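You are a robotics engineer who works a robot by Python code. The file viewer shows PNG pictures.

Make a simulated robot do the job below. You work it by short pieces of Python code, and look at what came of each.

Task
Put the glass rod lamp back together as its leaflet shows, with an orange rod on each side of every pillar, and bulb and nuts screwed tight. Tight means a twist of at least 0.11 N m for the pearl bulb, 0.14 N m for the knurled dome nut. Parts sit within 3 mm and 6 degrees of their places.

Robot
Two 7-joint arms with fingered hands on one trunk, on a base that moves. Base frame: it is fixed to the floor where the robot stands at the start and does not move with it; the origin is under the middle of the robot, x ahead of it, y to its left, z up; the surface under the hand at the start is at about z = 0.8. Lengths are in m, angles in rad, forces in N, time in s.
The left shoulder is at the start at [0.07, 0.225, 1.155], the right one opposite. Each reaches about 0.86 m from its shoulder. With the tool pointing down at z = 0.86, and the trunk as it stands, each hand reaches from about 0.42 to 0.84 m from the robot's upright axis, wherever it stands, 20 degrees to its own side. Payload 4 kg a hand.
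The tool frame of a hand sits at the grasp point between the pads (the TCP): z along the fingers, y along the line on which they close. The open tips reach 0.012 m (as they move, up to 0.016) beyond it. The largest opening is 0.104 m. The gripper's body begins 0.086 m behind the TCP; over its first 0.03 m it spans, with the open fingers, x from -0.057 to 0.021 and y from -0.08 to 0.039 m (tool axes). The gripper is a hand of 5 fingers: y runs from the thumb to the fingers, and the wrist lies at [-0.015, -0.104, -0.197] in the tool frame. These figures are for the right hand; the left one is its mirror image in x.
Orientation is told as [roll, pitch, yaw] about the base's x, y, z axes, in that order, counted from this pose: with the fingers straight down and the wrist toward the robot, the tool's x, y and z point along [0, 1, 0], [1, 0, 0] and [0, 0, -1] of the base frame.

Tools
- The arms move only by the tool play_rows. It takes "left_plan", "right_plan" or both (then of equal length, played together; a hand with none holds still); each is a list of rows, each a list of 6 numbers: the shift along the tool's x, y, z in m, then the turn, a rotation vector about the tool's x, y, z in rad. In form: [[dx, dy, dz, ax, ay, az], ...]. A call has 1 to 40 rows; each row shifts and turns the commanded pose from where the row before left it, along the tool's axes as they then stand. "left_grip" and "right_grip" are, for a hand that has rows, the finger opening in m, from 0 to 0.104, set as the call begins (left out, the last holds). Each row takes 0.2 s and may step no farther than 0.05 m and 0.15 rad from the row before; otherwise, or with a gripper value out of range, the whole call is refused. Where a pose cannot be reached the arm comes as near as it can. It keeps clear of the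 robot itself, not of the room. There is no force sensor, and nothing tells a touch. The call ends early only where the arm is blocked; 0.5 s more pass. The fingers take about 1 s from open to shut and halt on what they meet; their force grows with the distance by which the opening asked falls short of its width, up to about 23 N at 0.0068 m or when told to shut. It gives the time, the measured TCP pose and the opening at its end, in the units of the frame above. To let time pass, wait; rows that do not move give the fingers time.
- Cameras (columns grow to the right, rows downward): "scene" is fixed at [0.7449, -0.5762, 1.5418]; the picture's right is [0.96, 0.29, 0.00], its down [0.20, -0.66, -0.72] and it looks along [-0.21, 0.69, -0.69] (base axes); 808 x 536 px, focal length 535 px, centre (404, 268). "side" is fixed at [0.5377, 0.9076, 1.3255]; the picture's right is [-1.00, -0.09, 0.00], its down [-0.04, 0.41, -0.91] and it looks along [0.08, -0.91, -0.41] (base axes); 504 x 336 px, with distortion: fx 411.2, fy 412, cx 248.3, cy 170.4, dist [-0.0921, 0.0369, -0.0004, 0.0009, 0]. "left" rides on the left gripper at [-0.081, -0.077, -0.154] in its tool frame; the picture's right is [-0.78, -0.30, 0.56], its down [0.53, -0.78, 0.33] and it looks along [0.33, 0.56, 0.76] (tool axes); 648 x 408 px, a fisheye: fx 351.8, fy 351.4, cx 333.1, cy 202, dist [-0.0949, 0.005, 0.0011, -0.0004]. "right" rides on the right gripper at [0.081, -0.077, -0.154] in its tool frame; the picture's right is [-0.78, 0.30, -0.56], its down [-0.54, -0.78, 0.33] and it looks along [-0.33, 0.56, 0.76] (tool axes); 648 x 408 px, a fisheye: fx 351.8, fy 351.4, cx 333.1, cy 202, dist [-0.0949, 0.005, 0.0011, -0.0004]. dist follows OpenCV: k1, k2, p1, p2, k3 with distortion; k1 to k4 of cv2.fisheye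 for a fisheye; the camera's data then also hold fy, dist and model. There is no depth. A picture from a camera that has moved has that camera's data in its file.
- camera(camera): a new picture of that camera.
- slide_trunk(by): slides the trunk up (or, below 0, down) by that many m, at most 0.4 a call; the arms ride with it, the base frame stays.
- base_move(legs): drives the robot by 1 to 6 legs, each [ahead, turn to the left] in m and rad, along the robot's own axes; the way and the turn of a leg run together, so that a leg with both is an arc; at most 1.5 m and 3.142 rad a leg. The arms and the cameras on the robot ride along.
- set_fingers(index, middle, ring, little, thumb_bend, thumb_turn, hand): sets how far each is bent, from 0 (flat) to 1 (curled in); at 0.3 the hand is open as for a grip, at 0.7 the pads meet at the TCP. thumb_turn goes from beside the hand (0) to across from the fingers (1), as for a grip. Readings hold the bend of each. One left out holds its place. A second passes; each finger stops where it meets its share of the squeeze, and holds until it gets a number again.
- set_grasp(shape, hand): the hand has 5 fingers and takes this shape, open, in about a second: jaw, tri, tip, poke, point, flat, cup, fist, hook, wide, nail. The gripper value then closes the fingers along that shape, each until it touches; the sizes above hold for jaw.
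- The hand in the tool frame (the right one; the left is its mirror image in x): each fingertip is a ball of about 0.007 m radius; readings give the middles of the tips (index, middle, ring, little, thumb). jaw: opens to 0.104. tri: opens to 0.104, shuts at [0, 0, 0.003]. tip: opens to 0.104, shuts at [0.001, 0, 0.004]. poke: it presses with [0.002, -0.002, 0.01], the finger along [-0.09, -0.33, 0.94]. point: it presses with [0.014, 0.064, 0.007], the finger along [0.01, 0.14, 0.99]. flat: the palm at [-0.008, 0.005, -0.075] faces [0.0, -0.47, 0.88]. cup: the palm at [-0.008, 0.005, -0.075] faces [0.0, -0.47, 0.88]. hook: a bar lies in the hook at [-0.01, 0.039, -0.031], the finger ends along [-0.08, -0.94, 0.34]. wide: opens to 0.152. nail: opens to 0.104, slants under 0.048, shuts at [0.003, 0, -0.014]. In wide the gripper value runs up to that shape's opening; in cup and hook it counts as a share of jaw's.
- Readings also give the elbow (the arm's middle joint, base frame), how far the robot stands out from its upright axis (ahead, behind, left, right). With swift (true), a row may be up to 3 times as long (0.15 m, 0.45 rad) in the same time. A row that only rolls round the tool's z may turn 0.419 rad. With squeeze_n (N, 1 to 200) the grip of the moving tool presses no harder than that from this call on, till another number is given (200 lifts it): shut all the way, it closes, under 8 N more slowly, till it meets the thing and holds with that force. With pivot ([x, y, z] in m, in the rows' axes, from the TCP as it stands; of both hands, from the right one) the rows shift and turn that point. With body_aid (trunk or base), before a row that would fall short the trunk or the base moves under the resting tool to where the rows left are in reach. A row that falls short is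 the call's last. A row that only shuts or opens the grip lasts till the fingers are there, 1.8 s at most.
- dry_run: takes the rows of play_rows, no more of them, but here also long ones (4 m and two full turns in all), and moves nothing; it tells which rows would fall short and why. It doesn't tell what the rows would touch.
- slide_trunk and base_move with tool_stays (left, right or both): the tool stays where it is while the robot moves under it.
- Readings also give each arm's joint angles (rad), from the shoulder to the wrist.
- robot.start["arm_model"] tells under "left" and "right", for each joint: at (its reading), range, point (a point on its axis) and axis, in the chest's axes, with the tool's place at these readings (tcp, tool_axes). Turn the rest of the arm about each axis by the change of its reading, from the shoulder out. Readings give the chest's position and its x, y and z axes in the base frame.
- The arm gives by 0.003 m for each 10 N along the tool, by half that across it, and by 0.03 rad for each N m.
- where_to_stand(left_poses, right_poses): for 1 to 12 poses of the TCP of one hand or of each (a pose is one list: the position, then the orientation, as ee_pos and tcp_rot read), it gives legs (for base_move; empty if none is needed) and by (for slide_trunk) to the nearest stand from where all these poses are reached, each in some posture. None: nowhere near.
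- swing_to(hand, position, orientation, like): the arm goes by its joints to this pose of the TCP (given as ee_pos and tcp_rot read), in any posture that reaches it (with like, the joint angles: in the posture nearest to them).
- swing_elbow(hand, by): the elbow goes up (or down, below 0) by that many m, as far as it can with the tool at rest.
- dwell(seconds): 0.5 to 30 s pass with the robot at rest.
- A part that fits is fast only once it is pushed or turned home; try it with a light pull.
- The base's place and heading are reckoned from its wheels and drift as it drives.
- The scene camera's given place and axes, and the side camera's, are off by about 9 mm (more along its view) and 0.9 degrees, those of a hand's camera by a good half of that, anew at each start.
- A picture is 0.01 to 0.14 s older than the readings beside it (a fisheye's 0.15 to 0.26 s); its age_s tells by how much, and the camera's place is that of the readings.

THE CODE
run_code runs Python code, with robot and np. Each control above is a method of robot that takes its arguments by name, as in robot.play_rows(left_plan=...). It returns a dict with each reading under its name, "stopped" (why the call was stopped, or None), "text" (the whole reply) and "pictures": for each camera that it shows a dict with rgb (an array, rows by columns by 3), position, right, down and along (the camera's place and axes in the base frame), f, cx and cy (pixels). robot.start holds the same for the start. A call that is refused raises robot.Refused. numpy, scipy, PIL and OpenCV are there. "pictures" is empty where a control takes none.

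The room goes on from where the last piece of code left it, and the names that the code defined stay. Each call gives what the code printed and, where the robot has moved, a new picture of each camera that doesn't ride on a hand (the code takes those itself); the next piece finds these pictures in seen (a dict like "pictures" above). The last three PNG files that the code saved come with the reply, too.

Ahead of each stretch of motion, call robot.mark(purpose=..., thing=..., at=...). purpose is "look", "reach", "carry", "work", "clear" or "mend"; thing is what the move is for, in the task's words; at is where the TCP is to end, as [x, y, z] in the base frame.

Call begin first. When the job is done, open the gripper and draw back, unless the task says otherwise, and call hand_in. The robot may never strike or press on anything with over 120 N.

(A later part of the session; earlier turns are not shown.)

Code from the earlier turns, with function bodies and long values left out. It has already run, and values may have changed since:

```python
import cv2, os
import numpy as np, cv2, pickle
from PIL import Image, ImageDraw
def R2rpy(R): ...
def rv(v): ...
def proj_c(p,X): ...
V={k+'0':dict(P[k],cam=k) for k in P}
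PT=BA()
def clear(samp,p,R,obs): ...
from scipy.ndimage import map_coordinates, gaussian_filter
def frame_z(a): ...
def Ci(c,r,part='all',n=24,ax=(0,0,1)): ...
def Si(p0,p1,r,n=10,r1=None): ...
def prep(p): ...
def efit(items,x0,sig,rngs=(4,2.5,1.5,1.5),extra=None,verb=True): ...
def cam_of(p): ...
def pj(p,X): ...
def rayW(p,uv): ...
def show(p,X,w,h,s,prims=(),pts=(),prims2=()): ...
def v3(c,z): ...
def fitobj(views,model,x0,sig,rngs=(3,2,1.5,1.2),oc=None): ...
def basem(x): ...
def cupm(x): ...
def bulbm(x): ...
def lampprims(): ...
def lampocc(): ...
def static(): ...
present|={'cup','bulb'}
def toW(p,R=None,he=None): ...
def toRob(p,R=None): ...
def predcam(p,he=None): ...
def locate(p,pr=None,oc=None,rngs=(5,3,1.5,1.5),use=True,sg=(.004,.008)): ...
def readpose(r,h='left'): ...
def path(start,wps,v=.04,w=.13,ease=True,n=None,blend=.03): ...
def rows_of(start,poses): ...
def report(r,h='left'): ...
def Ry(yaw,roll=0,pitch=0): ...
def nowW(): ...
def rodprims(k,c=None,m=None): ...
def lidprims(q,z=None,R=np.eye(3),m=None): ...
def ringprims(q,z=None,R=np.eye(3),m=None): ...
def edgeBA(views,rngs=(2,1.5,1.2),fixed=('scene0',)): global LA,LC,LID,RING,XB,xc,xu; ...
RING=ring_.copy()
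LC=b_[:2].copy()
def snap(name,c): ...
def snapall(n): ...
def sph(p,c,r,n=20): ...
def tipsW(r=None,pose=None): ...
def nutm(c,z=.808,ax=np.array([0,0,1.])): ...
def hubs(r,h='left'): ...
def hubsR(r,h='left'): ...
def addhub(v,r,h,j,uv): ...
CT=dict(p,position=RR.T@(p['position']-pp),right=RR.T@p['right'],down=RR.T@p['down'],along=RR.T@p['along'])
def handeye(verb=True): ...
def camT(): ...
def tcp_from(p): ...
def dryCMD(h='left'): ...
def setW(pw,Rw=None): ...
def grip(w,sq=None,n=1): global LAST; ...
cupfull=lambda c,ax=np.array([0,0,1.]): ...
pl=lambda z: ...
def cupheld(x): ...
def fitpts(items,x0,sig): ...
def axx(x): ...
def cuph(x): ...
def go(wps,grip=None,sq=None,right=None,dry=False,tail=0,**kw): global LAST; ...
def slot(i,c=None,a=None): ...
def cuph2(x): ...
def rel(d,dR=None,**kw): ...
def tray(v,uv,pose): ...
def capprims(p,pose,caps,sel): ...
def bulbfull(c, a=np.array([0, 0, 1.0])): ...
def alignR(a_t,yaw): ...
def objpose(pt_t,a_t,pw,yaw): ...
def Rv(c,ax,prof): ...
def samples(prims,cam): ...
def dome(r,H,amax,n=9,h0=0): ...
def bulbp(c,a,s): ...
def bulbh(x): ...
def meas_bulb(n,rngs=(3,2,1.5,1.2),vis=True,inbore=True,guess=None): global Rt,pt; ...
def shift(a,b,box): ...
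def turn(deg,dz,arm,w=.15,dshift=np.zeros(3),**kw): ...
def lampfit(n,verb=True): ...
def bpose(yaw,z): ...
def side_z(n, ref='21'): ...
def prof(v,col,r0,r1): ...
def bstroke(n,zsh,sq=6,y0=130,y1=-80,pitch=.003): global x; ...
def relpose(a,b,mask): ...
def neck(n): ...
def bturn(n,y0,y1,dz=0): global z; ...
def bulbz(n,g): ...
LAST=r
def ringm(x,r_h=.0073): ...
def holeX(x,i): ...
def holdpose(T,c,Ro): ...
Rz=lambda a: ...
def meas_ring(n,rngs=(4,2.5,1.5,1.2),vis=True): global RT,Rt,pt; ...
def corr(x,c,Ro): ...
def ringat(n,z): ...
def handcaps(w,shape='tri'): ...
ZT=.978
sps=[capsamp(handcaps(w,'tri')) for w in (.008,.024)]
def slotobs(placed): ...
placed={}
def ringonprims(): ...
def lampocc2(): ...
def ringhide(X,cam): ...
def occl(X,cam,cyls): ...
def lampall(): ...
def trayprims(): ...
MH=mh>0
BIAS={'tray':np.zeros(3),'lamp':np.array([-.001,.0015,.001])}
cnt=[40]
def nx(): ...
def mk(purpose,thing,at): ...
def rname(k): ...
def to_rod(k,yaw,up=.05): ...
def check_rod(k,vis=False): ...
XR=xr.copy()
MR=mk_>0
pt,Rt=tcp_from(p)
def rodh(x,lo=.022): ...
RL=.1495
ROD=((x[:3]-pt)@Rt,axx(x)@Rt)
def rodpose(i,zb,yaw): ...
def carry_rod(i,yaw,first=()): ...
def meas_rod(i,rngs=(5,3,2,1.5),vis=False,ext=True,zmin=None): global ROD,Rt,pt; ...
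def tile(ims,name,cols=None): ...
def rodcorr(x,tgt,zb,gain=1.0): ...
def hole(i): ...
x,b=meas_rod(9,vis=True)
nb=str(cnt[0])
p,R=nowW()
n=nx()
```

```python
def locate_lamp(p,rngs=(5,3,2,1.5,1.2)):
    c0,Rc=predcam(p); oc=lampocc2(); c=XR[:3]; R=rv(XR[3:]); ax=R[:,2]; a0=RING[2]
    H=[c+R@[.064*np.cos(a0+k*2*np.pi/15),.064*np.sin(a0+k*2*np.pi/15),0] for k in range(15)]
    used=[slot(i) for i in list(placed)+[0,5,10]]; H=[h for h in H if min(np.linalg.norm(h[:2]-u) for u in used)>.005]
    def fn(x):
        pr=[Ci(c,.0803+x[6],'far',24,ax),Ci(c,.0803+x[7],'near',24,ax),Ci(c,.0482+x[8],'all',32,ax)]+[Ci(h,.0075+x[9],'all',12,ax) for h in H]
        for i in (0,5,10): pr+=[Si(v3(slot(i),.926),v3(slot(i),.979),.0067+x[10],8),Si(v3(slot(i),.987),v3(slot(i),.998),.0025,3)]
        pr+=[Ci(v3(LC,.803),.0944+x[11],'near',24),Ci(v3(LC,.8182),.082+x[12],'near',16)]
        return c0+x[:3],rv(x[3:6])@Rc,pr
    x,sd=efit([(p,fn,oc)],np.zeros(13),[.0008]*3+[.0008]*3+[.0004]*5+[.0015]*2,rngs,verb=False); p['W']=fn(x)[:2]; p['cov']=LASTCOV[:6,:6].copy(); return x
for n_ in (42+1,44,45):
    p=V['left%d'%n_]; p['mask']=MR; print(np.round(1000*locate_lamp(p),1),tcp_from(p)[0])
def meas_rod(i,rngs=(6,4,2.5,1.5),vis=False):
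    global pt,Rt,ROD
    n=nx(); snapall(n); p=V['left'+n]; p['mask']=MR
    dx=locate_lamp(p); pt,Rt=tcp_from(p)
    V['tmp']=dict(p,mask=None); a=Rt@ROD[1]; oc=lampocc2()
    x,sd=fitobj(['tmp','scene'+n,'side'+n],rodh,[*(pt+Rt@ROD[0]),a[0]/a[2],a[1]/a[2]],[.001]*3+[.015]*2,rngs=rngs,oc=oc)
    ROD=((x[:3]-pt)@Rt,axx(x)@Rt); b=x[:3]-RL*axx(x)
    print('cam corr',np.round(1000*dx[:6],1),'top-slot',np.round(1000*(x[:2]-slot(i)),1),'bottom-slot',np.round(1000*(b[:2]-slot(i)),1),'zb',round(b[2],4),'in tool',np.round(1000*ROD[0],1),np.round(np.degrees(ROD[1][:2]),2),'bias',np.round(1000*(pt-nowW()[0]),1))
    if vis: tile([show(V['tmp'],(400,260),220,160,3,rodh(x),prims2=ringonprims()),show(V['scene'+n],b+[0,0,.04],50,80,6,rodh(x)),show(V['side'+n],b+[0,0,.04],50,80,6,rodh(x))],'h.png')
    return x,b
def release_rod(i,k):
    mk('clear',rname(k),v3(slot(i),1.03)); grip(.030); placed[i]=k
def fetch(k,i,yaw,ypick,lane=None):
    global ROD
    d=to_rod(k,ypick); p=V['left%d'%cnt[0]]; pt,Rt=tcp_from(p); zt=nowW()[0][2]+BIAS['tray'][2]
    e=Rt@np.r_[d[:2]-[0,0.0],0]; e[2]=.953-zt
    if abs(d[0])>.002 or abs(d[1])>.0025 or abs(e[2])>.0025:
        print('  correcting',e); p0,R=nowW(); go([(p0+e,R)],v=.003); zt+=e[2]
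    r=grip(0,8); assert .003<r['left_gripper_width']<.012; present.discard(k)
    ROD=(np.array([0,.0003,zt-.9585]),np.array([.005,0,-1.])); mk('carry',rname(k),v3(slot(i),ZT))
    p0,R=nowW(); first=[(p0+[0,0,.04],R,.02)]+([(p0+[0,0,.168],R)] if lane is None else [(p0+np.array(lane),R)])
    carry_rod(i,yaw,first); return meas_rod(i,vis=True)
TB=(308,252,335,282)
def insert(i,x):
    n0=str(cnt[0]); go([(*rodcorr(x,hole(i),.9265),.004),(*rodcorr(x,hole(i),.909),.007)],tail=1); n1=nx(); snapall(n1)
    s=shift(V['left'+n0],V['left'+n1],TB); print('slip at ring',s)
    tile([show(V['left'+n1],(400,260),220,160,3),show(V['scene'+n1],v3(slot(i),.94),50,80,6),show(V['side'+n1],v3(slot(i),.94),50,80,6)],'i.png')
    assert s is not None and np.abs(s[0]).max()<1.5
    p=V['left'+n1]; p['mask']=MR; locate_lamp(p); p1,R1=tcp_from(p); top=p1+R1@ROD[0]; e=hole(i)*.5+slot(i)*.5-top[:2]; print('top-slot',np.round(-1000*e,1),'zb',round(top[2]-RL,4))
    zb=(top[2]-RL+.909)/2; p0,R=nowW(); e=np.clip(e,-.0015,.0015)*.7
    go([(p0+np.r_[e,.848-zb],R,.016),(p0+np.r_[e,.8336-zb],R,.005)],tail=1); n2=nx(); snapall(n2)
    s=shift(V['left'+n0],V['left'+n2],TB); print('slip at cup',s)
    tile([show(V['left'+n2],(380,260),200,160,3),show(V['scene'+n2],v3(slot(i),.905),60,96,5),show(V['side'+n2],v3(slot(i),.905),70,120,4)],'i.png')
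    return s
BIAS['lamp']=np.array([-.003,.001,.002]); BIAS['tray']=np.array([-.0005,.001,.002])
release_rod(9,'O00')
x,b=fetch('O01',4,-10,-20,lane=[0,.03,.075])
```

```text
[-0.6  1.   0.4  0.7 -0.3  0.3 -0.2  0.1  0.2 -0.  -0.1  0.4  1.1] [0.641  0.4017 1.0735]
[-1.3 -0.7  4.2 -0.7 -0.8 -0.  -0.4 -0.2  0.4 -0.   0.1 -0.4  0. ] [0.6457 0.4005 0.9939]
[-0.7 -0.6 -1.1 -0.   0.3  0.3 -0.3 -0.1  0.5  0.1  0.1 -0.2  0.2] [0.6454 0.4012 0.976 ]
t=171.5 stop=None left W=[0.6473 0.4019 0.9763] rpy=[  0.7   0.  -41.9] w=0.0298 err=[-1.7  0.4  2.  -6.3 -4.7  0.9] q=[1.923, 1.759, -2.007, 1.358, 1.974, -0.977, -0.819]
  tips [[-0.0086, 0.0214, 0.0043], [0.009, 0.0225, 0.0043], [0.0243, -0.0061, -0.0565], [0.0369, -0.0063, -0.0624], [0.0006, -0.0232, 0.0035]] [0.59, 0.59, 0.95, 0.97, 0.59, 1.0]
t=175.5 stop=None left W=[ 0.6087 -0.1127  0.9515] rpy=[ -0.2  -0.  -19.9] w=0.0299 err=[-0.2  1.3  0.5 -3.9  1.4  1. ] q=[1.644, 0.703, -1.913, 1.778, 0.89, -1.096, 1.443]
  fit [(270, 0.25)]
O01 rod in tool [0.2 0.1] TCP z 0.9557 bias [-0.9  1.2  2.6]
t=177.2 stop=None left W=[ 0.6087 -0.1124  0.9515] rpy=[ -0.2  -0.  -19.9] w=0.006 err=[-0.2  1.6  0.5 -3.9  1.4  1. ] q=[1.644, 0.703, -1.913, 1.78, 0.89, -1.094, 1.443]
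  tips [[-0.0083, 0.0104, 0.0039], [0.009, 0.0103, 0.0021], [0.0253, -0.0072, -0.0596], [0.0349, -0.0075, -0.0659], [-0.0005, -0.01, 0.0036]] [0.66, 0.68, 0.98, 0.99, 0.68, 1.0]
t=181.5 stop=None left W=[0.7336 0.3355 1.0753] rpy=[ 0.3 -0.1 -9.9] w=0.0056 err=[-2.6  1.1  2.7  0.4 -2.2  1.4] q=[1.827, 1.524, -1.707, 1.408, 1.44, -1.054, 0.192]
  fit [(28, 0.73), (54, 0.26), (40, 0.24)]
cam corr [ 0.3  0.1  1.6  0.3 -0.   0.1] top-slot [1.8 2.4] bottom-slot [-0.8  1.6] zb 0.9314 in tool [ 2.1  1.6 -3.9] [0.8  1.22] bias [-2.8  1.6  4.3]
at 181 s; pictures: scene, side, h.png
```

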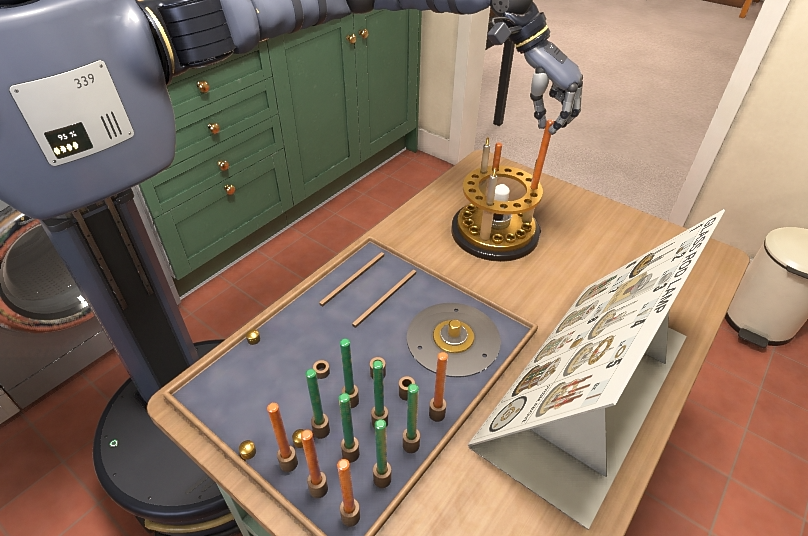

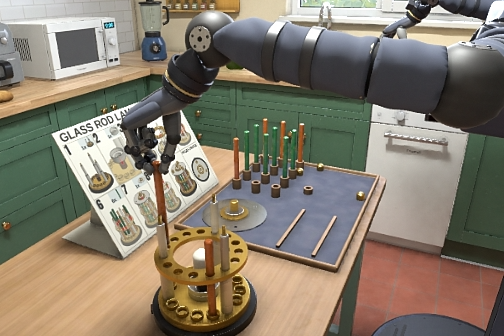

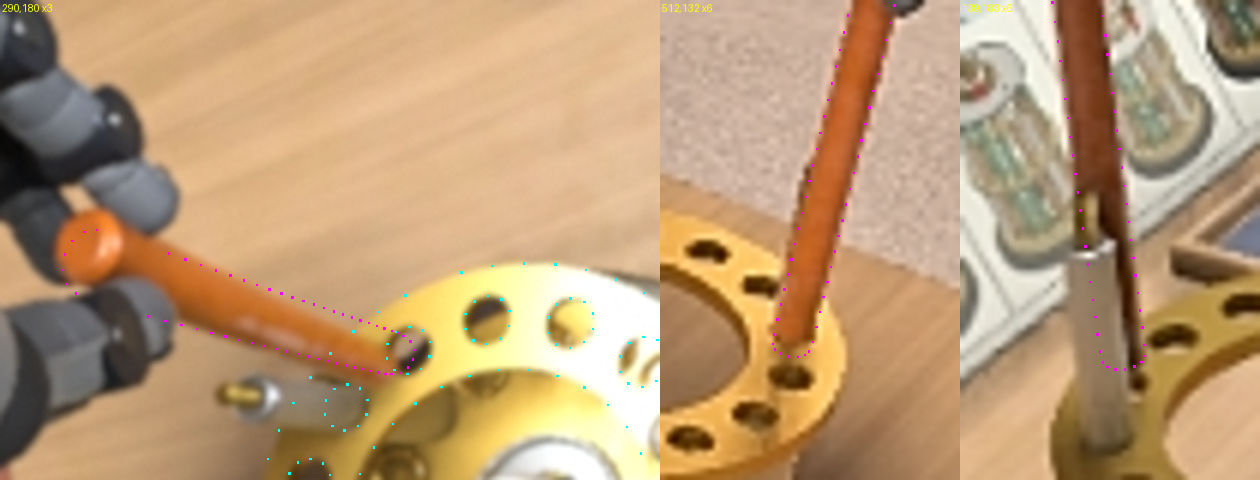

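```python
def rodness(p,col):
    a=prep(p)[...,1]/1.3; return np.clip((a-14)/10,0,1) if col=='O' else np.clip((-a-6)/10,0,1)
def coarse(views,top0,col,oc,rb=.015):
    g=np.arange(-.003,.0031,.0015); h=np.arange(-rb,rb+1e-6,.001)
    TX,TY,BX,BY=[a.ravel() for a in np.meshgrid(g,g,h,h,indexing='ij')]; t=np.linspace(.2,.96,9); sc=np.zeros(len(TX))
    for v in views:
        p=V[v]; im=rodness(p,col); c,R=cam_of(p); d=c-top0; w=np.array([-d[1],d[0],0]); w/=np.linalg.norm(w)
        for tt in t:
            X=top0+np.c_[TX*(1-tt)+BX*tt,TY*(1-tt)+BY*tt,np.full(len(TX),-RL*tt)]
            if occl((top0-[0,0,RL*tt])[None],c,oc)[0]: continue
            for o,wt in((-.0045,1),(0,1),(.0045,1),(-.0095,-1),(.0095,-1)):
                uv=proj_c(p,(X+o*w-c)@R)-.5; sc+=wt*map_coordinates(im,[uv[:,1],uv[:,0]],order=1,mode='nearest')*(2 if p['cam']=='left' else 1)
    sc-=(TX**2+TY**2)/.002**2*.7; j=sc.argmax(); return np.r_[top0+[TX[j],TY[j],0],(TX[j]-BX[j])/RL,(TY[j]-BY[j])/RL]
def meas_rod(i,col,n=None,vis=True):
    global pt,Rt,ROD
    if n is None: n=nx(); snapall(n)
    p=V['left'+n]; p['mask']=MR
    dx=locate_lamp(p); pt,Rt=tcp_from(p); V['tmp']=dict(p,mask=None); oc=lampocc2(); vs=['tmp','scene'+n,'side'+n]
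    x0=coarse(vs,pt+Rt@[0,.0005,ROD[0][2]],col,oc)
    x,sd=fitobj(vs,rodh,x0,[.001,.001,.0015]+[.01]*2,rngs=(3,2,1.5,1.2),oc=oc)
    ROD=((x[:3]-pt)@Rt,axx(x)@Rt); b=x[:3]-RL*axx(x)
    print('cam corr',np.round(1000*dx[:6],1),'top-slot',np.round(1000*(x[:2]-slot(i)),1),'bottom-slot',np.round(1000*(b[:2]-slot(i)),1),'zb',round(b[2],4),'in tool',np.round(1000*ROD[0],1),np.round(np.degrees(ROD[1][:2]),2),'bias',np.round(1000*(pt-nowW()[0]),1))
    if vis: tile([show(V['tmp'],(390,265),200,140,3.5,rodh(x),prims2=ringonprims()),show(V['scene'+n],b+[0,0,.04],50,80,6,rodh(x)),show(V['side'+n],b+[0,0,.04],50,80,6,rodh(x))],'h.png')
    return x,b
x,b=meas_rod(4,'O',n=str(cnt[0]))
```

```text
fit [(47, 0.15), (55, 0.23), (42, 0.17)]
cam corr [ 0.3  0.1  1.6  0.3 -0.   0.1] top-slot [ 2.1 -0.6] bottom-slot [-1.3  7.9] zb 0.9333 in tool [-0.9  2.4 -5.7] [-2.7   2.14] bias [-2.8  1.6  4.3]
at 181 s; pictures: h.png
```

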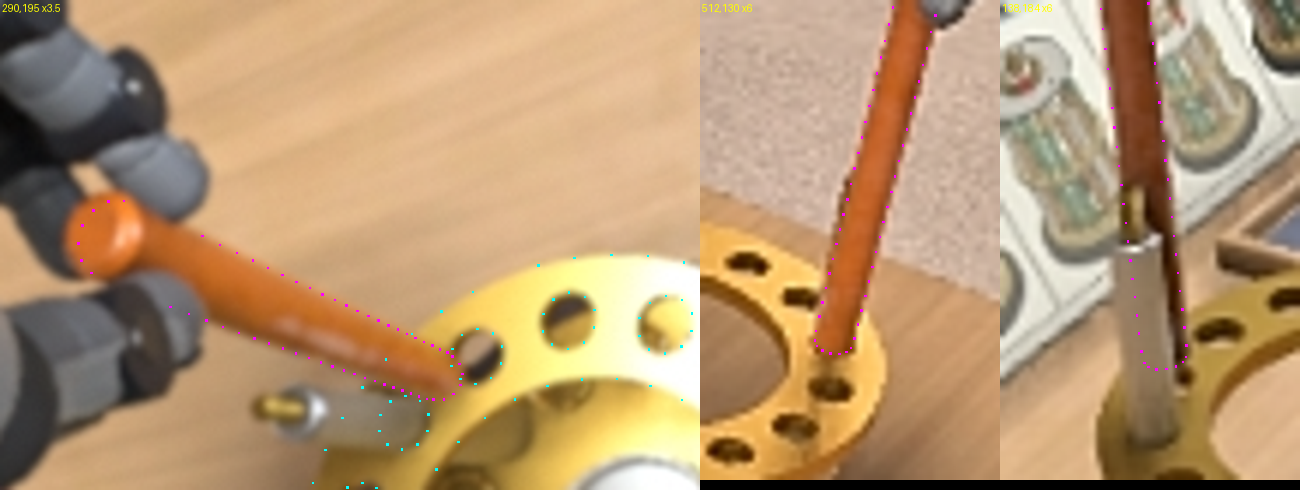

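```python
def axial(x,p,col):
    im=rodness(p,col); a=axx(x); c,R=cam_of(p); best=[]
    for dz in np.arange(-.005,.0051,.0005):
        s=0
        for r_,wt in((.0048,1),(.0076,-1)):
            uv=pj(p,samples([Ci(x[:3]+(dz-.0006)*a,r_,'far',9,a)],c)[0][2:-2])-.5; s+=wt*map_coordinates(im,[uv[:,1],uv[:,0]],order=1).mean()
        best.append((s,dz))
    b=np.array(best); w=np.maximum(b[:,0]-b[:,0].max()*.8,0); return (w*b[:,1]).sum()/w.sum()
def meas_rod(i,col,n=None,vis=True):
    global pt,Rt,ROD
    if n is None: n=nx(); snapall(n)
    p=V['left'+n]; p['mask']=MR
    dx=locate_lamp(p); pt,Rt=tcp_from(p); V['tmp']=dict(p,mask=None); oc=lampocc2(); vs=['tmp','scene'+n,'side'+n]
    x0=coarse(vs,pt+Rt@[0,.0005,ROD[0][2]],col,oc); x0[:3]+=axial(x0,V['tmp'],col)*axx(x0)
    x,sd=fitobj(vs,rodh,x0,[.001,.001,.001]+[.01]*2,rngs=(3,2,1.5,1.2),oc=oc)
    ROD=((x[:3]-pt)@Rt,axx(x)@Rt); b=x[:3]-RL*axx(x)
    print('cam corr',np.round(1000*dx[:6],1),'top-slot',np.round(1000*(x[:2]-slot(i)),1),'bottom-slot',np.round(1000*(b[:2]-slot(i)),1),'zb',round(b[2],4),'in tool',np.round(1000*ROD[0],1),np.round(np.degrees(ROD[1][:2]),2),'bias',np.round(1000*(pt-nowW()[0]),1))
    if vis: tile([show(V['tmp'],(390,265),200,140,3.5,rodh(x),prims2=ringonprims()),show(V['scene'+n],b+[0,0,.04],50,80,6,rodh(x)),show(V['side'+n],b+[0,0,.04],50,80,6,rodh(x))],'h.png')
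    return x,b
x,b=meas_rod(4,'O',n=str(cnt[0]))
p_,R_=rodcorr(x,hole(4),.8336); p_=p_+pt-nowW()[0]; print(np.degrees(R2rpy(R_)),[clear(sp,p_,R_,slotobs(placed)) for sp in sps])
```

```text
fit [(51, 0.2), (49, 0.24), (42, 0.23)]
cam corr [ 0.3  0.1  1.6  0.3 -0.   0.1] top-slot [ 2.5 -0.6] bottom-slot [-1.8  7.4] zb 0.936 in tool [-0.8  2.9 -8.3] [-2.44  2.43] bias [-2.8  1.6  4.3]
[-2.4547 -2.1592 -9.9483] [(-0.0019, 'r2', 'C'), (-0.0019, 'r2', 'C')]
at 181 s; pictures: h.png
```

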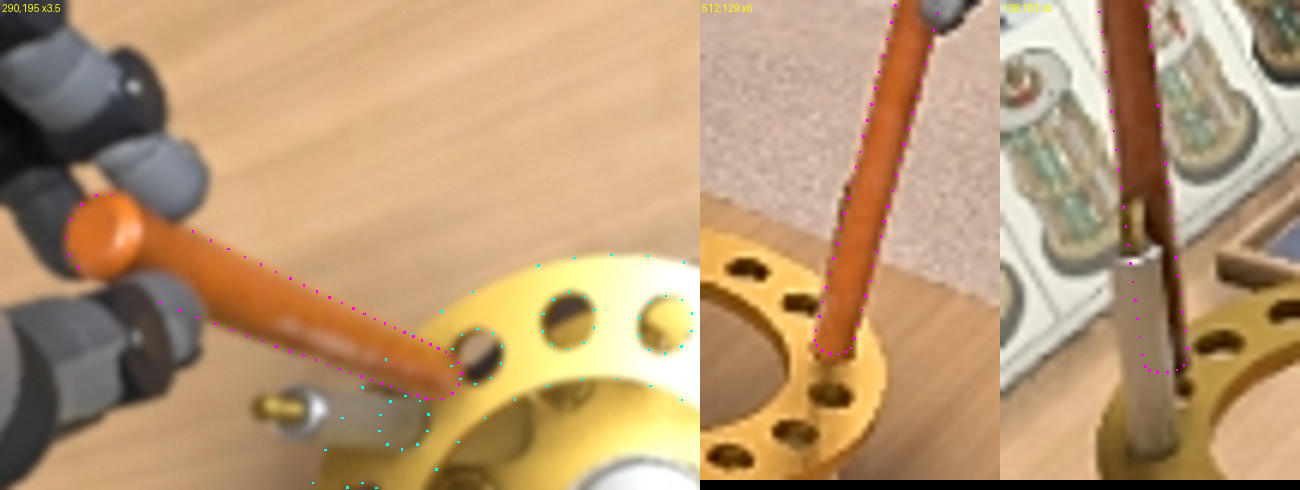

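```python
def zread(n): 
    p=V['left'+n]; R=readpose(LAST)[1]; return .5*(toW(readpose(LAST)[0])[2]+toW(p['position']-R@CT['position'])[2])
def insert(i,x,zseat=.8338):
    n0=str(cnt[0]); dz=(pt[2]-zread(n0))*.7; print('dz',round(dz,4))
    go([(*rodcorr(x,hole(i),.9265+dz),.004),(*rodcorr(x,hole(i),.909+dz),.007)],tail=1); n1=nx(); snapall(n1)
    s=shift(V['left'+n0],V['left'+n1],TB); print('slip at ring',s)
    tile([show(V['left'+n1],(400,260),220,160,3),show(V['scene'+n1],v3(slot(i),.94),50,80,6),show(V['side'+n1],v3(slot(i),.94),50,80,6)],'i.png')
    assert s is not None and np.abs(s[0]).max()<1.5
    p=V['left'+n1]; p['mask']=MR; locate_lamp(p); p1,R1=tcp_from(p); top=p1+R1@ROD[0]; e=hole(i)*.5+slot(i)*.5-top[:2]
    zb=(top[2]-p1[2]+zread(n1)-RL+.909)/2; print('top-slot',np.round(-1000*e,1),'zb',round(zb,4))
    p0,R=nowW(); e=np.clip(e,-.0015,.0015)*.7
    go([(p0+np.r_[e,.848-zb],R,.016),(p0+np.r_[e,zseat-zb],R,.005)],tail=1); n2=nx(); snapall(n2)
    s=shift(V['left'+n0],V['left'+n2],TB); print('slip at cup',s)
    tile([show(V['left'+n2],(380,260),200,160,3),show(V['scene'+n2],v3(slot(i),.905),60,96,5),show(V['side'+n2],v3(slot(i),.905),70,120,4)],'i.png')
    return s
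s=insert(4,x,.8355)
```

```text
dz 0.0014
t=183.0 stop=None left W=[0.7324 0.3349 1.0487] rpy=[-2.4 -2.5 -9.9] w=0.0048 err=[-2.   0.4  1.6  0.7 -5.6  0.6] q=[1.77, 1.56, -1.735, 1.429, 1.485, -0.92, 0.195]
slip at ring (array([0.04, 0.44]), 0.987)
top-slot [ 1.8 -1.4] zb 0.9082
t=185.1 stop=None left W=[0.7317 0.3376 0.9756] rpy=[-2.4 -2.5 -9.9] w=0.0048 err=[-1.6  2.1  1.1  0.7 -5.6  0.6] q=[1.623, 1.548, -1.815, 1.414, 1.504, -0.696, 0.216]
slip at cup (array([0.39, 0.58]), 0.974)
at 185 s; pictures: scene, side, i.png
```

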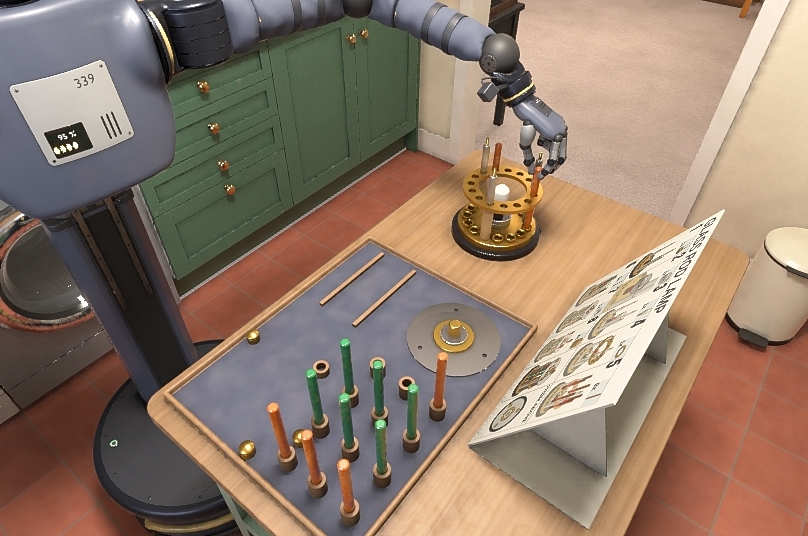

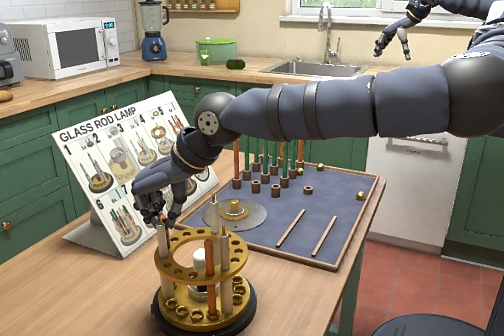

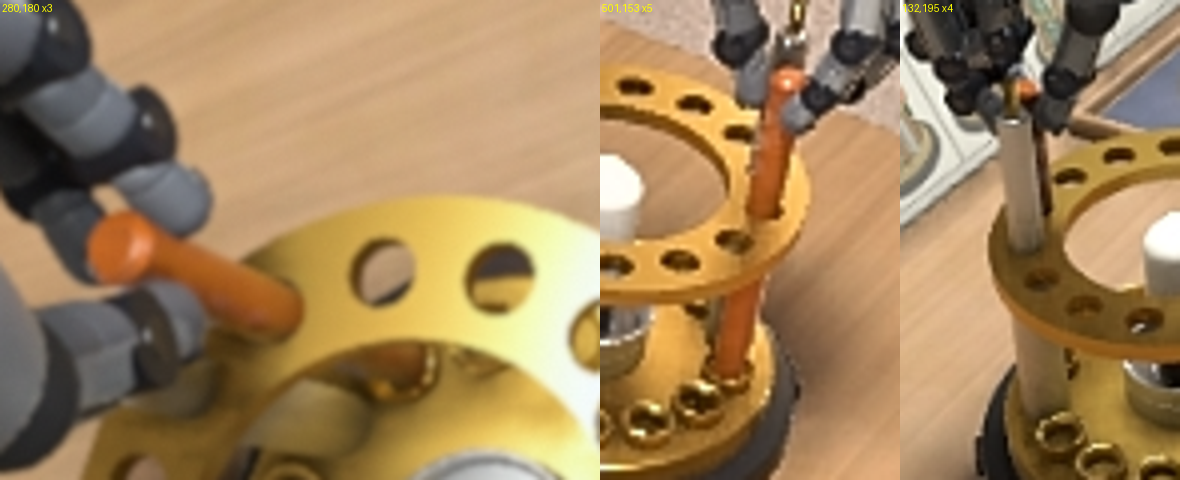

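```python
def check_rod(k,vis=False):
    n=nx(); snapall(n); p=V['left'+n]; p['mask']=MH; pr,oc=trayprims(); locate(p,pr,oc,rngs=(4,2.5,1.5,1.2),sg=(.0008,.0008),use=False); pt,Rt=tcp_from(p)
    d=(v3(PT[k],pt[2])-pt)@Rt; BIAS['tray']=v3((2*pt+toW(readpose(LAST)[0]))/3,zread(n))-nowW()[0]; print(k,'rod in tool',np.round(1000*d[:2],1),'TCP z',round(pt[2],4),round(zread(n),4),'bias',np.round(1000*BIAS['tray'],1))
    return d
NEST=np.array([0,0,0.])
def to_rod(k,yaw,up=.05):
    p,R=nowW(); y0=np.degrees(R2rpy(R)[2]); Rg=Ry(yaw); g=v3(PT[k],.954)-Rg@NEST-BIAS['tray']; mk('reach',rname(k),g)
    a=v3(p,max(p[2]+up,1.03)); mid=(a+g)/2; mid[2]=1.045; mid[0]=max(mid[0],.57)
    go([(p+[0,0,.025],R,.02),(a,R),(mid,Ry((y0+yaw)/2)),(g+[0,0,.05],Rg),(g+[0,0,.02],Rg,.025),(g,Rg,.014)],v=.045,w=.14,tail=1)
    return check_rod(k)
def fetch(k,i,yaw,ypick,lane=None):
    global ROD
    d=to_rod(k,ypick); p=V['left%d'%cnt[0]]; pt,Rt=tcp_from(p); zt=nowW()[0][2]+BIAS['tray'][2]
    e=Rt@np.r_[d[:2],0]; e[2]=.954-zt
    if abs(d[0])>.002 or abs(d[1])>.0025 or abs(e[2])>.0025:
        print('  correcting',e); p0,R=nowW(); go([(p0+e,R)],v=.003); zt+=e[2]
    r=grip(0,8); assert .003<r['left_gripper_width']<.012; present.discard(k)
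    ROD=(np.array([0,.0003,zt-.9592]),np.array([.0,0,-1.])); mk('carry',rname(k),v3(slot(i),ZT))
    p0,R=nowW(); first=[(p0+[0,0,.05],R,.02)]+([(p0+[0,0,.172],R)] if lane is None else [(p0+np.array(lane),R)])
    carry_rod(i,yaw,first); return meas_rod(i,k[0])
BIAS['tray']=np.array([-.0006,.0012,.0012]); BIAS['lamp']=np.array([-.0025,.001,.002])
release_rod(4,'O01')
x,b=fetch('O02',6,42,0,lane=[0,.03,.085])
```

```text
t=186.8 stop=None left W=[0.7318 0.3374 0.9758] rpy=[-2.4 -2.5 -9.9] w=0.0284 err=[-1.5  1.9  1.3  0.7 -5.6  0.6] q=[1.625, 1.548, -1.815, 1.414, 1.504, -0.696, 0.216]
  tips [[-0.0082, 0.0223, 0.0039], [0.0082, 0.022, 0.0037], [0.0248, -0.0073, -0.0568], [0.0356, -0.0072, -0.0632], [-0.0005, -0.0228, 0.0033]] [0.58, 0.59, 0.96, 0.97, 0.6, 1.0]
t=190.6 stop=None left W=[ 0.6638 -0.1355  0.955 ] rpy=[-0.2 -0.2  0.2] w=0.0284 err=[-0.6  0.1  2.2 -4.2 -4.   2.9] q=[1.557, 0.527, -1.796, 1.47, 0.913, -1.283, 1.585]
  fit [(173, 0.34)]
O02 rod in tool [ 1.1 -0.1] TCP z 0.9567 0.9541 bias [-0.5  0.1  1.3]
t=191.9 stop=None left W=[ 0.664  -0.1352  0.9551] rpy=[-0.2 -0.2  0.2] w=0.005 err=[-0.4  0.4  2.3 -4.2 -4.   2.9] q=[1.557, 0.527, -1.796, 1.47, 0.913, -1.283, 1.585]
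  tips [[-0.0083, 0.0087, 0.0044], [0.0094, 0.0108, 0.0031], [0.0252, -0.007, -0.0558], [0.0362, -0.0078, -0.0628], [0.0002, -0.0105, 0.0037]] [0.67, 0.67, 0.95, 0.97, 0.68, 1.0]
t=196.6 stop=None left W=[0.7187 0.386  1.0739] rpy=[ 0.  -0.2 42.2] w=0.0048 err=[-1.5  2.2  1.5  3.2 -2.3  2.8] q=[1.765, 1.485, -1.662, 1.487, 0.974, -1.431, 1.208]
  fit [(47, 0.45), (49, 0.2), (51, 0.36)]
cam corr [ 0.1 -0.1 -0.7 -0.1 -0.1  0.2] top-slot [2.1 0.9] bottom-slot [0.4 2.8] zb 0.9296 in tool [ 0.6  1.2 -5.7] [-1.07  0.19] bias [-0.7  0.9  0.9]
at 197 s; pictures: scene, side, h.png
```

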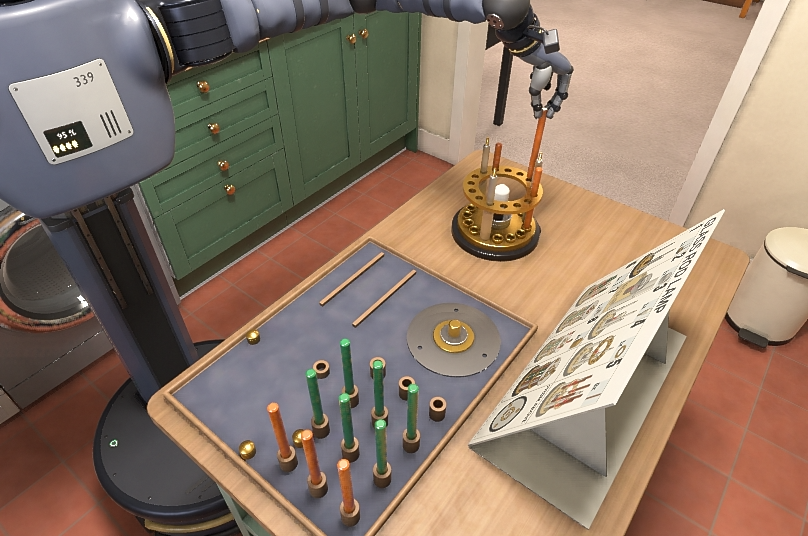

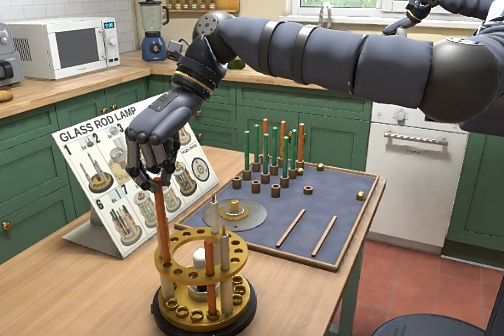

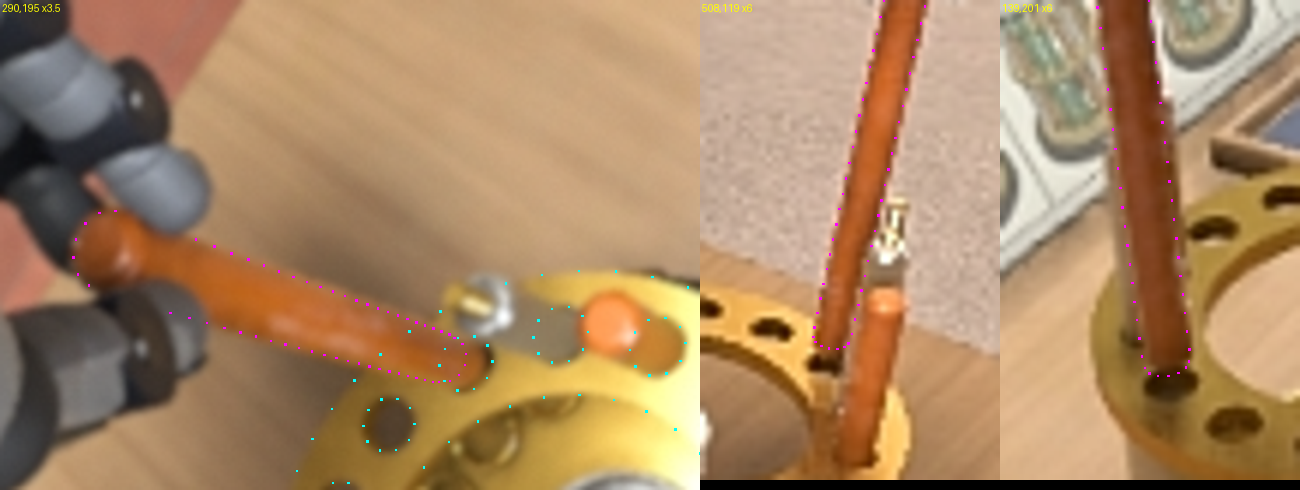

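```python
n=str(cnt[0])
def endzoom(x,n,i):
    b=x[:3]-RL*axx(x); pr=[Ci(b+.0006*axx(x),.006,'near',9,axx(x)),Si(b+.004*axx(x),b+.03*axx(x),.0064,4)]; h=[Ci(v3(slot(i)+XR[:2]-LC,XR[2]),.0075,'near',9)]
    tile([show(V['left'+n],b,40,40,12),show(V['left'+n],b,40,40,12,pr,prims2=h),show(V['scene'+n],b,24,32,15,pr,prims2=h),show(V['side'+n],b,24,32,15,pr,prims2=h)],'e.png')
endzoom(x,n,6)
```

```text
at 197 s; pictures: e.png
```

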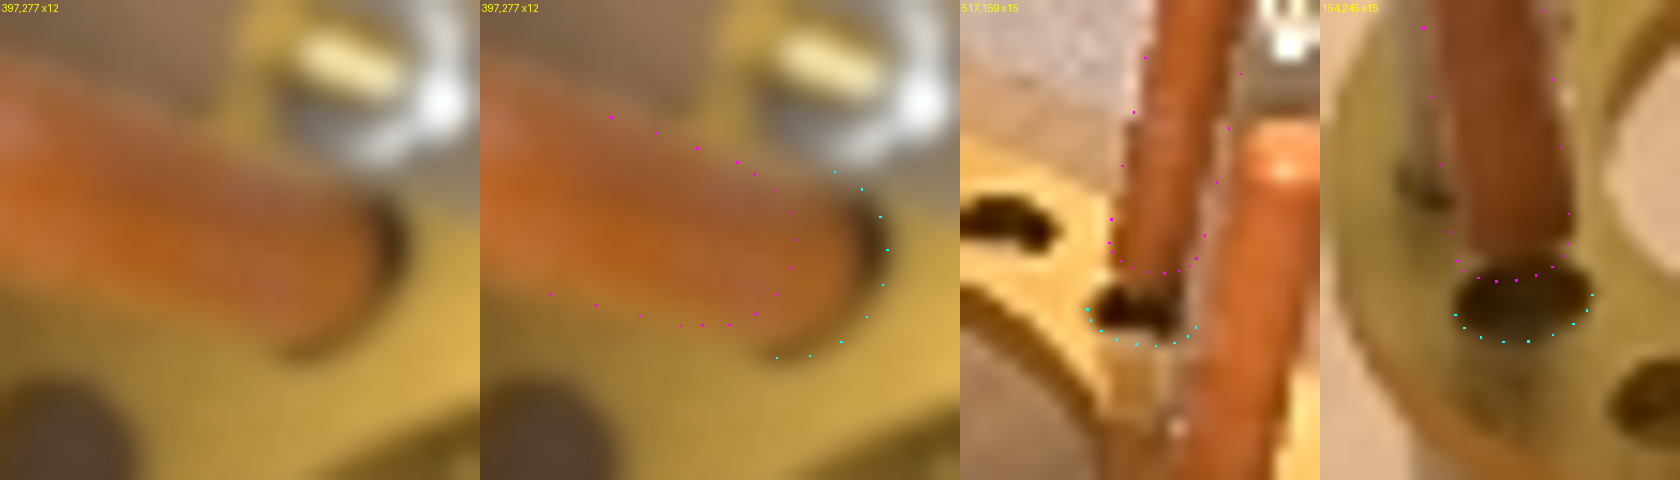

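```python
def coarse(views,top0,col,oc,rb=.016):
    g=np.arange(-.003,.0031,.0015); h=np.arange(-rb,rb+1e-6,.001)
    TX,TY,BX,BY=[a.ravel() for a in np.meshgrid(g,g,h,h,indexing='ij')]; t=np.linspace(.2,.93,8); sc=np.zeros(len(TX))
    for v in views:
        p=V[v]; im=rodness(p,col); c,R=cam_of(p); d=c-top0; d[2]=0; d/=np.linalg.norm(d); w=np.array([-d[1],d[0],0]); k=2 if p['cam']=='left' else 1
        def at(X): uv=proj_c(p,(X-c)@R)-.5; return map_coordinates(im,[uv[:,1],uv[:,0]],order=1,mode='nearest')
        for tt in t:
            X=top0+np.c_[TX*(1-tt)+BX*tt,TY*(1-tt)+BY*tt,np.full(len(TX),-RL*tt)]
            if occl((top0-[0,0,RL*tt])[None],c,oc)[0]: continue
            for o,wt in((-.0045,1),(0,1),(.0045,1),(-.009,-1),(.009,-1)): sc+=k*wt*at(X+o*w)
        X=top0+np.c_[BX,BY,np.full(len(TX),-RL)]
        if not occl((top0-[0,0,RL])[None],c,oc)[0]:
            for o in(-.002,0,.002):
                if k==2:
                    for e,wt in((.003,1),(.0045,1),(.0075,-1),(.009,-1)): sc+=2.5*wt*at(X+o*w+e*d)
                else:
                    for e,wt in((.004,1),(.002,1),(-.002,-1),(-.004,-1)): sc+=.7*wt*at(X+o*w+.006*d+[0,0,e])
    sc-=(TX**2+TY**2)/.002**2*.7; j=sc.argmax(); return np.r_[top0+[TX[j],TY[j],0],(TX[j]-BX[j])/RL,(TY[j]-BY[j])/RL]
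def rodh(x,lo=.022):
    a=axx(x); c=x[:3]
    return [Si(c-lo*a,c-(RL-.004)*a,.0064,20),Ci(c-(RL-.0006)*a,.006,'near',14,a),Ci(c-.0006*a,.006,'far',10,a)]
def meas_rod(i,col,n=None):
    global pt,Rt,ROD
    if n is None: n=nx(); snapall(n)
    p=V['left'+n]; p['mask']=MR
    dx=locate_lamp(p); pt,Rt=tcp_from(p); V['tmp']=dict(p,mask=None); oc=lampocc2(); vs=['tmp','scene'+n,'side'+n]
    t0=pt+Rt@[0,.001,ROD[0][2]]
    x0=coarse(vs,t0,col,oc); t0[2]+=axial(x0,V['tmp'],col); x0=coarse(vs,t0,col,oc)
    x,sd=fitobj(vs,rodh,x0,[.001,.001,.001]+[.01]*2,rngs=(2.5,1.5,1.2),oc=oc)
    ROD=((x[:3]-pt)@Rt,axx(x)@Rt); b=x[:3]-RL*axx(x)
    print('cam corr',np.round(1000*dx[:6],1),'top-slot',np.round(1000*(x[:2]-slot(i)),1),'bottom-slot',np.round(1000*(b[:2]-slot(i)),1),'zb',round(b[2],4),'in tool',np.round(1000*ROD[0],1),np.round(np.degrees(ROD[1][:2]),2),'bias',np.round(1000*(pt-nowW()[0]),1))
    pr=rodh(x); h=[Ci(v3(slot(i)+XR[:2]-LC,XR[2]),.0075,'near',9)]
    tile([show(V['tmp'],(375,275),140,80,5,pr,prims2=h),show(V['scene'+n],b+[0,0,.01],26,33,12,pr,prims2=h),show(V['side'+n],b+[0,0,.01],26,33,12,pr,prims2=h)],'h.png')
    return x,b
x,b=meas_rod(6,'O',n=n)
```

```text
fit [(56, 0.27), (53, 0.2), (61, 0.29)]
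cam corr [ 0.1 -0.1 -0.7 -0.1 -0.1  0.2] top-slot [2.  1.8] bottom-slot [ 0.8 -1.8] zb 0.9292 in tool [ 1.3  1.7 -5.3] [0.63 1.43] bias [-0.7  0.9  0.9]
at 197 s; pictures: h.png
```

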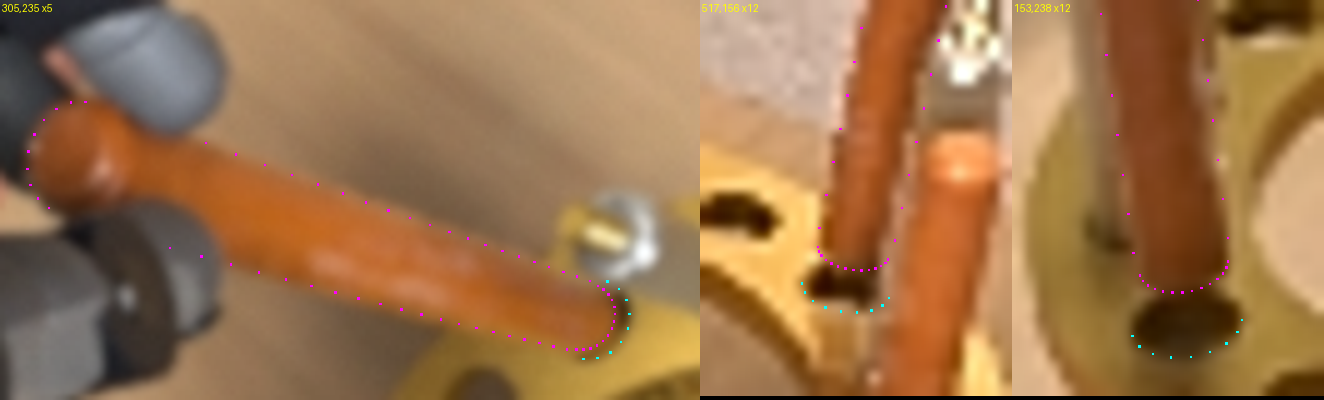

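```python
s=insert(6,x)
```

```text
dz -0.0003
t=198.0 stop=None left W=[0.7179 0.3831 1.0527] rpy=[ 0.3 -1.3 42. ] w=0.0048 err=[-0.8  1.   0.8 -4.3 -5.5  0.8] q=[1.719, 1.494, -1.682, 1.52, 0.946, -1.391, 1.264]
slip at ring (array([0.01, 0.1 ]), 0.994)
top-slot [-0.8 -0.3] zb 0.9084
t=199.9 stop=None left W=[0.7182 0.3844 0.9778] rpy=[ 0.5 -1.3 42.1] w=0.0043 err=[-1.1  2.1  0.5 -2.8 -2.7  1.9] q=[1.573, 1.48, -1.747, 1.501, 0.915, -1.218, 1.393]
slip at cup (array([0.26, 0.09]), 0.962)
at 200 s; pictures: scene, side, i.png
```

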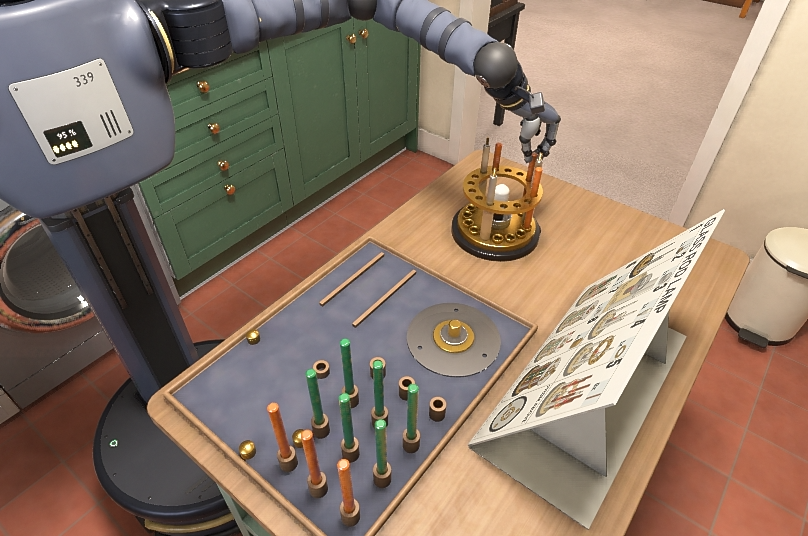

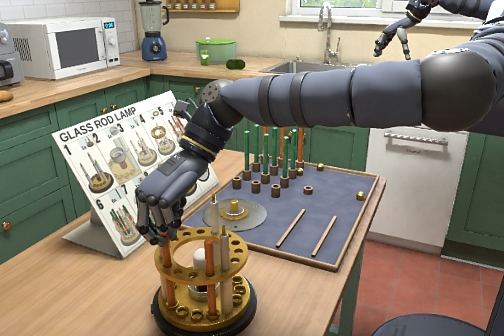

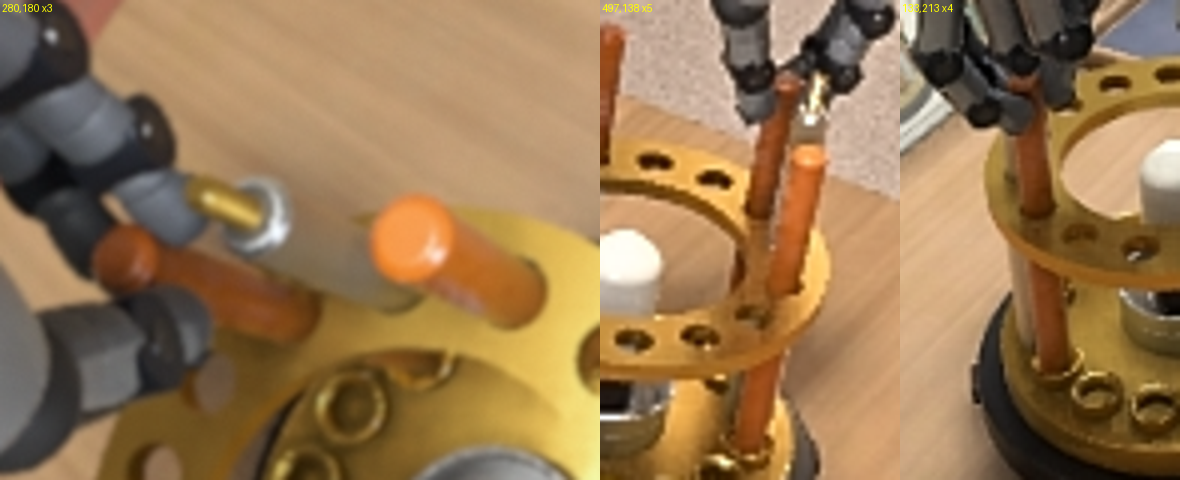

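```python
BIAS['lamp']=np.array([-.002,.001,.0015])
release_rod(6,'O02')
x,b=fetch('O30',11,-20,-35)
```

```text
t=201.5 stop=None left W=[0.7183 0.3843 0.9777] rpy=[ 0.3 -1.4 41.9] w=0.0273 err=[-1.   2.   0.4 -3.7 -6.2 -1.2] q=[1.571, 1.48, -1.747, 1.501, 0.915, -1.218, 1.393]
  tips [[-0.0086, 0.0216, 0.0033], [0.0083, 0.0219, 0.0045], [0.025, -0.0072, -0.0564], [0.0355, -0.008, -0.0625], [0.0009, -0.0232, 0.0041]] [0.58, 0.59, 0.95, 0.96, 0.6, 1.0]
t=206.6 stop=None left W=[ 0.4802 -0.2769  0.9547] rpy=[ -0.1  -0.5 -35. ] w=0.0273 err=[-0.1 -0.1  2.  -5.6 -6.   0.7] q=[1.499, 0.278, -1.735, 1.689, 0.822, -1.253, 1.44]
  fit [(105, 0.18)]
O30 rod in tool [ 0.5 -0.4] TCP z 0.9541 0.9537 bias [-0.4 -0.4  1. ]
t=207.9 stop=None left W=[ 0.4801 -0.2772  0.9547] rpy=[ -0.1  -0.5 -35. ] w=0.0013 err=[-0.2 -0.4  2.  -5.6 -6.   0.7] q=[1.499, 0.278, -1.735, 1.689, 0.822, -1.253, 1.44]
  tips [[-0.0092, 0.0095, 0.0038], [0.0076, 0.0103, 0.0054], [0.0248, -0.007, -0.057], [0.0361, -0.0079, -0.0629], [-0.0002, -0.01, 0.0041]] [0.67, 0.67, 0.96, 0.97, 0.7, 1.0]
Traceback (most recent call last):
  File "code87", line 4, in <module>
    x,b=fetch('O30',11,-20,-35)
        ~~~~~^^^^^^^^^^^^^^^^^^
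  File "code83", line 18, in fetch
    r=grip(0,8); assert .003<r['left_gripper_width']<.012; present.discard(k)
                        ^^^^^^^^^^^^^^^^^^^^^^^^^^^^^^^^^
AssertionError
at 208 s; pictures: scene, side
```

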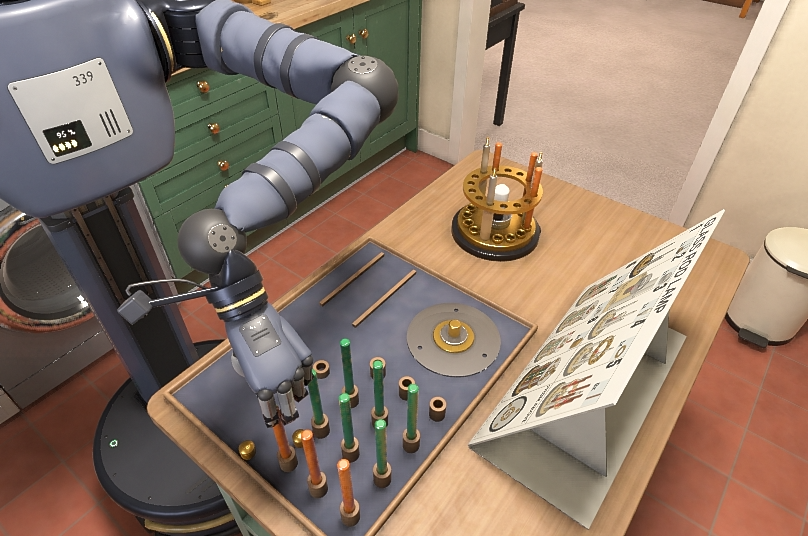

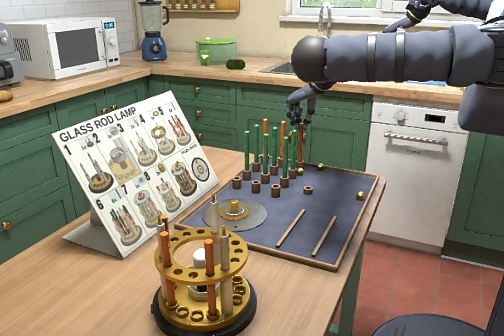

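```python
n=nx(); snapall(n); show(V['left'+n],(375,275),200,120,4).save('a.png')
```

```text
at 208 s; pictures: a.png
```

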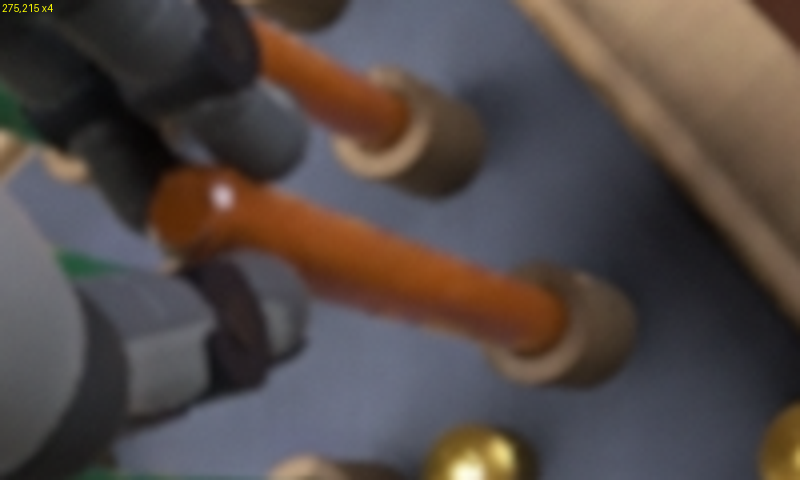

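```python
def lift_carry(k,i,yaw,zt,lane=None):
    global ROD
    present.discard(k); ROD=(np.array([0,.001,zt-.9592]),np.array([.0,0.01,-1.])); mk('carry',rname(k),v3(slot(i),ZT))
    p0,R=nowW(); first=[(p0+[0,0,.05],R,.02)]+([(p0+[0,0,.18],R)] if lane is None else [(p0+np.array(lane),R)])
    carry_rod(i,yaw,first); return meas_rod(i,k[0])
def fetch(k,i,yaw,ypick,lane=None):
    d=to_rod(k,ypick); p=V['left%d'%cnt[0]]; pt,Rt=tcp_from(p); zt=nowW()[0][2]+BIAS['tray'][2]
    e=Rt@np.r_[d[:2],0]; e[2]=.954-zt
    if abs(d[0])>.002 or abs(d[1])>.0025 or abs(e[2])>.0025:
        print('  correcting',e); p0,R=nowW(); go([(p0+e,R)],v=.003); zt+=e[2]
    r=grip(0,8); T=np.array(r['left_fingertips']); assert .0165<T[:2,1].mean()-T[4,1]<.026
    return lift_carry(k,i,yaw,zt,lane)
x,b=lift_carry('O30',11,-20,.954)
```

```text
t=213.5 stop=None left W=[0.6071 0.3647 1.0739] rpy=[  0.   -0.5 -19.8] w=0.0007 err=[-3.2  2.2  1.1  1.1  0.6  3. ] q=[1.749, 1.911, -1.552, 1.794, 1.557, -1.112, -0.005]
  fit [(54, 0.18), (64, 0.23), (62, 0.2)]
cam corr [-0.6 -0.5  1.1  0.1 -0.2  0.2] top-slot [-0.5  0.2] bottom-slot [-3.7 -2.4] zb 0.9295 in tool [ 0.6  2.5 -5.1] [1.42 1.34] bias [-4.1  1.1  1.1]
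at 214 s; pictures: scene, side, h.png
```

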